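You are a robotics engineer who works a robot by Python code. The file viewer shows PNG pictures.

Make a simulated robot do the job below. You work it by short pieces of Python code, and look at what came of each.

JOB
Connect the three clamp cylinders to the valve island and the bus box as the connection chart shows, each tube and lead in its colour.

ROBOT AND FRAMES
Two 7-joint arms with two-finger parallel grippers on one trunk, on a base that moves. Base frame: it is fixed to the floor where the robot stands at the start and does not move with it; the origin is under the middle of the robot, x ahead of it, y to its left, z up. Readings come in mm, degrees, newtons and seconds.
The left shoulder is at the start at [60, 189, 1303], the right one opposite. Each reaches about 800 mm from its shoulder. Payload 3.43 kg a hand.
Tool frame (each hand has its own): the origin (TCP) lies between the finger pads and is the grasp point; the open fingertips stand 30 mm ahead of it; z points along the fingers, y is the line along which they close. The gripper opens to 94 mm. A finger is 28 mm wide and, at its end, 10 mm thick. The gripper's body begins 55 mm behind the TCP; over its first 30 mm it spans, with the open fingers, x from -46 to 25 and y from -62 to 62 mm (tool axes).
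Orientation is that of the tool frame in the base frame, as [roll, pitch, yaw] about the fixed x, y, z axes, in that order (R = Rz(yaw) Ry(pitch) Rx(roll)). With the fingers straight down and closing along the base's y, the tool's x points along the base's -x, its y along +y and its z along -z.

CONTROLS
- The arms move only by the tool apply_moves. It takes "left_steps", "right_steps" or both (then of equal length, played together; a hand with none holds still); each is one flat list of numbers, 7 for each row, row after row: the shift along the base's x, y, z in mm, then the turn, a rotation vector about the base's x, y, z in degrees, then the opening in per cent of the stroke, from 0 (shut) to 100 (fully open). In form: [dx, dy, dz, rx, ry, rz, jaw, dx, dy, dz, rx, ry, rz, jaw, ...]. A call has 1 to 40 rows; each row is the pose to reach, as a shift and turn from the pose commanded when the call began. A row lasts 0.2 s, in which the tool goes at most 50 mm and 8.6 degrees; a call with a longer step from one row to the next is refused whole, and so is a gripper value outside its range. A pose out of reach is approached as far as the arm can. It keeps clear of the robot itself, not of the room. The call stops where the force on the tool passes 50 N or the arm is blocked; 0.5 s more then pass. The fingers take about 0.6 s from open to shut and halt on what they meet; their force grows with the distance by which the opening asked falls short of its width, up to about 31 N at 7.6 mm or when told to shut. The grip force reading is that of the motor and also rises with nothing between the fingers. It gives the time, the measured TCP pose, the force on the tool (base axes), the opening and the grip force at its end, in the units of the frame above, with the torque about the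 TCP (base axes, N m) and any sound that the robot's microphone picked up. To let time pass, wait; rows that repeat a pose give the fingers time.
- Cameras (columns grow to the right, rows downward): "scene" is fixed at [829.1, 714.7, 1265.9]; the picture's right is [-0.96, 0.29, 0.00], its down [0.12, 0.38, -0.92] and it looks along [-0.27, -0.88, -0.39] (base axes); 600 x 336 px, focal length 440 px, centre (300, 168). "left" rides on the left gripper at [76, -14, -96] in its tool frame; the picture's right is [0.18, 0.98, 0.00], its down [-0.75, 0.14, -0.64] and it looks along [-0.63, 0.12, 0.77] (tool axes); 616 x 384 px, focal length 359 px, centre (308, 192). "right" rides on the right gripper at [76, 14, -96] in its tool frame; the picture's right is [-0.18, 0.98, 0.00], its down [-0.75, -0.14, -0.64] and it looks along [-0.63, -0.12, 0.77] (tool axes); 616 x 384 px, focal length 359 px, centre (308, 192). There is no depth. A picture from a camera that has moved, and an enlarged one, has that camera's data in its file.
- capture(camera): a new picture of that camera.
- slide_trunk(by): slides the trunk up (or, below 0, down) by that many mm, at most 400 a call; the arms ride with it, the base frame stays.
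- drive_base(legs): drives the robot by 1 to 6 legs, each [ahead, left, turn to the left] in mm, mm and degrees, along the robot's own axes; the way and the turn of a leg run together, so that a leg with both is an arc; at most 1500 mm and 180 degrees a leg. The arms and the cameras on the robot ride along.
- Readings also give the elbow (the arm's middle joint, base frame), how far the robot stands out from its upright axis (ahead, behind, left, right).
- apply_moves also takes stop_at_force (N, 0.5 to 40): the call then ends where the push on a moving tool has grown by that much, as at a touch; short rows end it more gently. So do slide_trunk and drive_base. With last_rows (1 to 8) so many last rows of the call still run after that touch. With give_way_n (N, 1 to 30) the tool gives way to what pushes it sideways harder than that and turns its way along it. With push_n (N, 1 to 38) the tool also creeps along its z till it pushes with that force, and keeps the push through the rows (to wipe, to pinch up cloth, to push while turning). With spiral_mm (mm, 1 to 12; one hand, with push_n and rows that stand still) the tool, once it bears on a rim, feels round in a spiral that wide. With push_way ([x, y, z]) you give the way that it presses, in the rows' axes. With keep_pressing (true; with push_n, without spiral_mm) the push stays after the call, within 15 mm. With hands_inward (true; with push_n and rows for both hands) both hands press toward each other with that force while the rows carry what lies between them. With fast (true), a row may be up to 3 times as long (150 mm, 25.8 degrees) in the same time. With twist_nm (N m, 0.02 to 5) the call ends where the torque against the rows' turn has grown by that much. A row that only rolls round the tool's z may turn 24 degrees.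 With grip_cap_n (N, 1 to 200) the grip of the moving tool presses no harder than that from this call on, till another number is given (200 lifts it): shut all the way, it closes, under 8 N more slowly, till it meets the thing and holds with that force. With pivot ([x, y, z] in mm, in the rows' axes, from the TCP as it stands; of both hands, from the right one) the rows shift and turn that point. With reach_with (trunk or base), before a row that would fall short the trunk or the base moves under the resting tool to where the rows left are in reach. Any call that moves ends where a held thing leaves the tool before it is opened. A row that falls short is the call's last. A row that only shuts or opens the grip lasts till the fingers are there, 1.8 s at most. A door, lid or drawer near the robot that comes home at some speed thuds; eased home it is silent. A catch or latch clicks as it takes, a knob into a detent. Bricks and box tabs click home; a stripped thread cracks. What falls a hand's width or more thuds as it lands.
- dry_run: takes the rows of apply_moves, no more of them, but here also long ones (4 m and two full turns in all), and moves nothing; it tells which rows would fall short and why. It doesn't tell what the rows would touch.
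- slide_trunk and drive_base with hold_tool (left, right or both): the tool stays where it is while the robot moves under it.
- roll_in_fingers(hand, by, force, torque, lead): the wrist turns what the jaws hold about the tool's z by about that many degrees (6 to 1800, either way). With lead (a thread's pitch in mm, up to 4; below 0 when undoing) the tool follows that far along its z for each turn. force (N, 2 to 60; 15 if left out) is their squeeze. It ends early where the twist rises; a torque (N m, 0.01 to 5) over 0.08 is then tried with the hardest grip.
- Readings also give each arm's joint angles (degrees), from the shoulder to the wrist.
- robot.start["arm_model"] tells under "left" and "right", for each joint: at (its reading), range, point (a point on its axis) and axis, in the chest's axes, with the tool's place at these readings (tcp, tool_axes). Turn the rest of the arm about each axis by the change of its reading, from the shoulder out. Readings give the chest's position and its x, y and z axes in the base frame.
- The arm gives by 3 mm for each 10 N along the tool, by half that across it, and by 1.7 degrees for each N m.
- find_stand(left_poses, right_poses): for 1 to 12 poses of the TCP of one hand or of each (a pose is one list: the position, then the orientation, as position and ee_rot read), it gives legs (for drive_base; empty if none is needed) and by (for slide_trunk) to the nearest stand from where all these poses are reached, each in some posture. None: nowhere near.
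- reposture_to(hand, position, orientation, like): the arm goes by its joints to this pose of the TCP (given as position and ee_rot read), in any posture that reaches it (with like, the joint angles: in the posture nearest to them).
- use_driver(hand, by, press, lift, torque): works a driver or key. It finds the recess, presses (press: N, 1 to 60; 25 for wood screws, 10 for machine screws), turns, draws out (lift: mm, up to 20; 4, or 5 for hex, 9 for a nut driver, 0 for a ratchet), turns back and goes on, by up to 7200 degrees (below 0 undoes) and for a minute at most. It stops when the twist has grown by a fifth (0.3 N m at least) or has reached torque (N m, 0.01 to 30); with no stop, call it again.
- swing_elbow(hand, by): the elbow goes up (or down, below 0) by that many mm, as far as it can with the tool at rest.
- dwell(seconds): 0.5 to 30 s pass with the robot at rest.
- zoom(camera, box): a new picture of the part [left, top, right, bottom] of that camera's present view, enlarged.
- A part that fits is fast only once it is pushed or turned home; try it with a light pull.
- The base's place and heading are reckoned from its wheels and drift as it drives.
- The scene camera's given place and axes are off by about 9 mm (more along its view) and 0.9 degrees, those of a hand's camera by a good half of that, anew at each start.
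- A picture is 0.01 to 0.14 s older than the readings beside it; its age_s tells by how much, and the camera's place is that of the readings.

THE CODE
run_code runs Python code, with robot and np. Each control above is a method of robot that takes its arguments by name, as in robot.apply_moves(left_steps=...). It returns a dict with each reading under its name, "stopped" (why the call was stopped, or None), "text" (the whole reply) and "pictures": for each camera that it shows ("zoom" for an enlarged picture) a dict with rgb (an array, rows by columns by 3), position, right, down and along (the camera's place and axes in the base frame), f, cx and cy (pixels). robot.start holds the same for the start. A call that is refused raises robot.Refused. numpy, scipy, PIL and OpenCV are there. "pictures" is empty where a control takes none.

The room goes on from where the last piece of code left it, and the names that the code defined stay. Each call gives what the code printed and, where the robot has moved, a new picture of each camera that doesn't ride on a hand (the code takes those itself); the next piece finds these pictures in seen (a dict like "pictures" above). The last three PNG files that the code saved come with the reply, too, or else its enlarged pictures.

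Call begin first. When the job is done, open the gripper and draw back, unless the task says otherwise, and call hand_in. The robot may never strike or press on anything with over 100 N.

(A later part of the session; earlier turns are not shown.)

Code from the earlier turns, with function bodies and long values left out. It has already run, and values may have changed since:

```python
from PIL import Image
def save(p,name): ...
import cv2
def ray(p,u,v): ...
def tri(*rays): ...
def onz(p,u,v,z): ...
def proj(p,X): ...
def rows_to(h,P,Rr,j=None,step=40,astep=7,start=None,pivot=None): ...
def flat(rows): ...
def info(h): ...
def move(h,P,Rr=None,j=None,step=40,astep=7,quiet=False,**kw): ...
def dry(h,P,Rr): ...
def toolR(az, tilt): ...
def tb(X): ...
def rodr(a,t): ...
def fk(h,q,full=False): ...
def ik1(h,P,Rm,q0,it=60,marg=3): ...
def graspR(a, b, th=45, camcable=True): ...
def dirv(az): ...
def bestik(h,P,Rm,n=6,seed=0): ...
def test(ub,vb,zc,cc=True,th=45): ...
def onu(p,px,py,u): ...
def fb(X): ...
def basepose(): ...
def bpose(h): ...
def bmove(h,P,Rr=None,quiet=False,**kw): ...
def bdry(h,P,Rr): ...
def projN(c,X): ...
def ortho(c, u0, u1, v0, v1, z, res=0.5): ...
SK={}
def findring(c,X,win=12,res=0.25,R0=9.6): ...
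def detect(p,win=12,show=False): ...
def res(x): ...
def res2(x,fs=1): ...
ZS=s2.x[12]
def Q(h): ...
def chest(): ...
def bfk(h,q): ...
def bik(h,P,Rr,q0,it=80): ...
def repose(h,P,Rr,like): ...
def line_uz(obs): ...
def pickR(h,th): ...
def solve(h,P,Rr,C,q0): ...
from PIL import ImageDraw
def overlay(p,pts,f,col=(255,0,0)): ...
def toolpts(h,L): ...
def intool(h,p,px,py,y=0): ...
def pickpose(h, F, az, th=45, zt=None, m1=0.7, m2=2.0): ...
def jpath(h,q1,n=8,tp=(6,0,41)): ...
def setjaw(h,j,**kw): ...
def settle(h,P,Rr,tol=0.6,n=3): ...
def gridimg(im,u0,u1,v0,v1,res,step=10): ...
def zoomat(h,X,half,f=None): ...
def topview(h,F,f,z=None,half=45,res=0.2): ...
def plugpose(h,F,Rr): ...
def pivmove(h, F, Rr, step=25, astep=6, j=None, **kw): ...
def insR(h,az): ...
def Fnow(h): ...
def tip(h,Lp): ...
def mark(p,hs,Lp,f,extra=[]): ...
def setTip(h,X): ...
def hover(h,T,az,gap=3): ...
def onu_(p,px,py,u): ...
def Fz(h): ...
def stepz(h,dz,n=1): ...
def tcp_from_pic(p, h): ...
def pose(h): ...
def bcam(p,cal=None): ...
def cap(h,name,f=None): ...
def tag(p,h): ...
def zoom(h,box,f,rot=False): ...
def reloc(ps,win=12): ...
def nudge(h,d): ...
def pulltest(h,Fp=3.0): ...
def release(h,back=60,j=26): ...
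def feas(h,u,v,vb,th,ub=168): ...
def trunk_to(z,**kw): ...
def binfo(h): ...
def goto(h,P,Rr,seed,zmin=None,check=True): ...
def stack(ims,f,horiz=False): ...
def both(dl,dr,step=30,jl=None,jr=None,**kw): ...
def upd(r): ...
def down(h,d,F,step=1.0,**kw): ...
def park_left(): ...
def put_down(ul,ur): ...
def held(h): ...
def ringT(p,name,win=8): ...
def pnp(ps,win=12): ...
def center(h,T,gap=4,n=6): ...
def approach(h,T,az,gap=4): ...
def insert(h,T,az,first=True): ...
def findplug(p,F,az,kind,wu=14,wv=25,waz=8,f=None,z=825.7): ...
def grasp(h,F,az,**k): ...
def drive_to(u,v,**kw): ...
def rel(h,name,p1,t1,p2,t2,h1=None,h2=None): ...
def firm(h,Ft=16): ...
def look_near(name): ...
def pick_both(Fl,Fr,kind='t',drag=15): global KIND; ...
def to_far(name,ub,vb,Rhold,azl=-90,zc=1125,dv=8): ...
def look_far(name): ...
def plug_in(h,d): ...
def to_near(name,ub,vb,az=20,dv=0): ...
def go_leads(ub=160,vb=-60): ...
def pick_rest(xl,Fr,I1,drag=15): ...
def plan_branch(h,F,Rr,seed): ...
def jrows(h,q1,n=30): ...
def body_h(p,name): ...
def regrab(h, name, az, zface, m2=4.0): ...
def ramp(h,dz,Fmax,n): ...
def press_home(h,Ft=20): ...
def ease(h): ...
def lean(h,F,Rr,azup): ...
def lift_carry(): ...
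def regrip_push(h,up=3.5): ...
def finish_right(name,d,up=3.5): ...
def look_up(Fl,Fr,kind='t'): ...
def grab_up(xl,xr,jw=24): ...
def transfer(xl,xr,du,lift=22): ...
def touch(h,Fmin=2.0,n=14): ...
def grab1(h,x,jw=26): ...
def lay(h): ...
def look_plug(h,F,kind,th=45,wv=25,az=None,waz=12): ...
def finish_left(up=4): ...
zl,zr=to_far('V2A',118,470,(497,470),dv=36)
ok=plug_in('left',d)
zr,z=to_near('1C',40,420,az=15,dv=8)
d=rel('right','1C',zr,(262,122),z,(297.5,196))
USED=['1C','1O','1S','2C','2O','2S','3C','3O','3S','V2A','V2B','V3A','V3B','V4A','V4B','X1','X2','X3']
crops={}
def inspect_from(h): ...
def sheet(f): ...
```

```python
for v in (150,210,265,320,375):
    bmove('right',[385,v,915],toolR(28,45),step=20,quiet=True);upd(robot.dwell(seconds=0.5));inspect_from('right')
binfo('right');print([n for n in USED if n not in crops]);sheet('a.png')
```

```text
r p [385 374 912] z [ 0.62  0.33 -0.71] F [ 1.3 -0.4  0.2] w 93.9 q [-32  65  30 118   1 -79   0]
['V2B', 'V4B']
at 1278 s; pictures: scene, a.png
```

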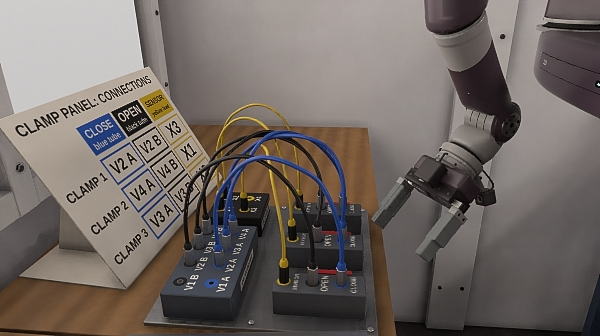

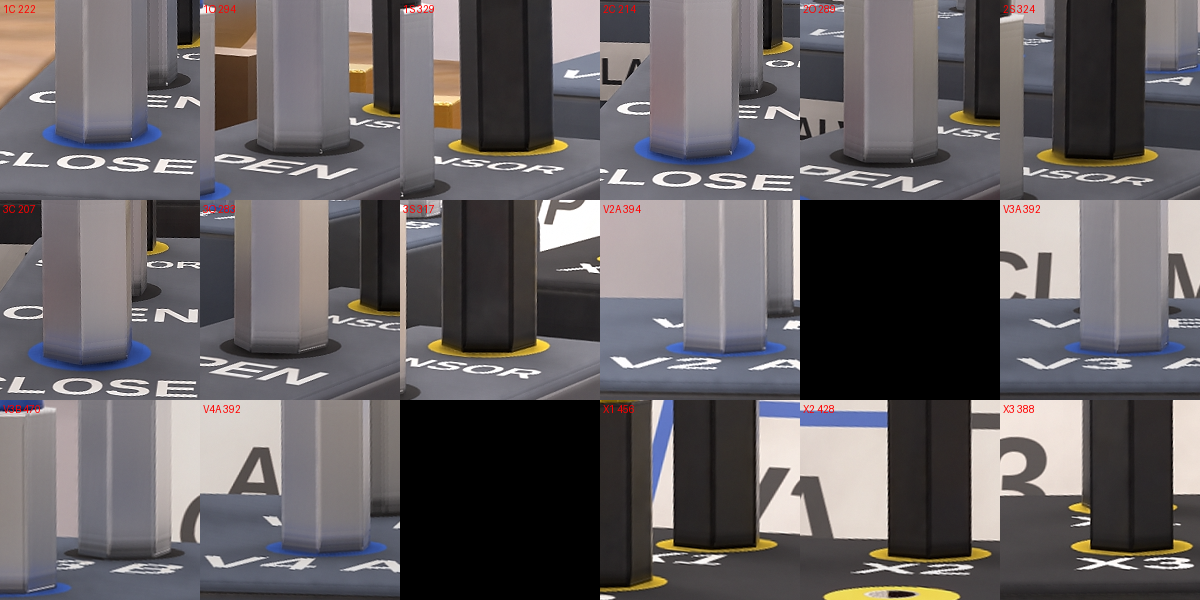

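```python
for v in (440,470,500):
    bmove('right',[385,v,925],toolR(0,45),step=20,quiet=True);upd(robot.dwell(seconds=0.5));inspect_from('right')
print([n for n in USED if n not in crops])
z1=zoomat('right',SK['V3B']+[0,0,12],60);z2=zoomat('scene',SK['V3B']+[-15,0,12],52);stack([z1,z2],'a.png',True)
bmove('right',[385,330,1040],toolR(20,35));setjaw('left',100)
upd(robot.dwell(seconds=3));binfo('left');binfo('right')
zoom('scene',[130,90,410,336],'b.png');
```

```text
>> right hand out of reach, approached as far as the arm can: row 4 (row 4: the arm would meet the robot's body; short by 4.0 mm and 2.0 degrees)
>> right hand out of reach, approached as far as the arm can: row 1 (row 1: the arm would meet the robot's body; short by 16.0 mm and 2.0 degrees)
>> right hand out of reach, approached as far as the arm can: row 1 (row 1: the arm would meet the robot's body; short by 18.0 mm and 2.0 degrees)
['V2B', 'V4B']
r p [ 387  329 1038] z [ 0.54  0.2  -0.82] F [ 0.2 -0.4 -0.3] w 93.9 q [-25  41  13 147   1 -56   1]
l p [ 306  749 1160] z [-0.  0. -1.] F [ 0.  -0.1  0.6] w 94.1 q [ 43   0  17 134   0  29 -59]
r p [ 387  329 1039] z [ 0.54  0.2  -0.82] F [0.1 0.6 0.3] w 93.9 q [-25  41  13 147   1 -56   1]
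at 1288 s; pictures: scene, a.png, b.png
```

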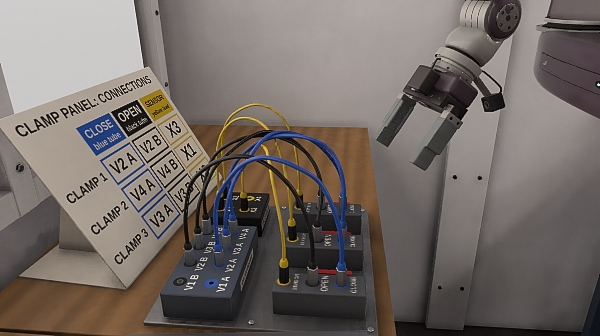

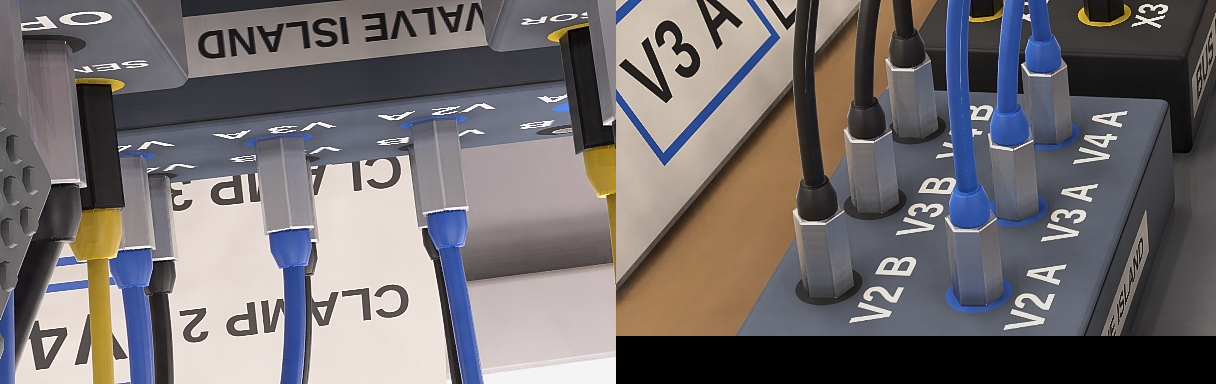

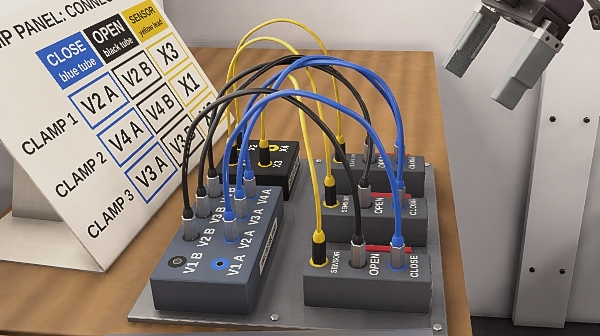

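Request:
hand_in()

```text
Handed in.
```

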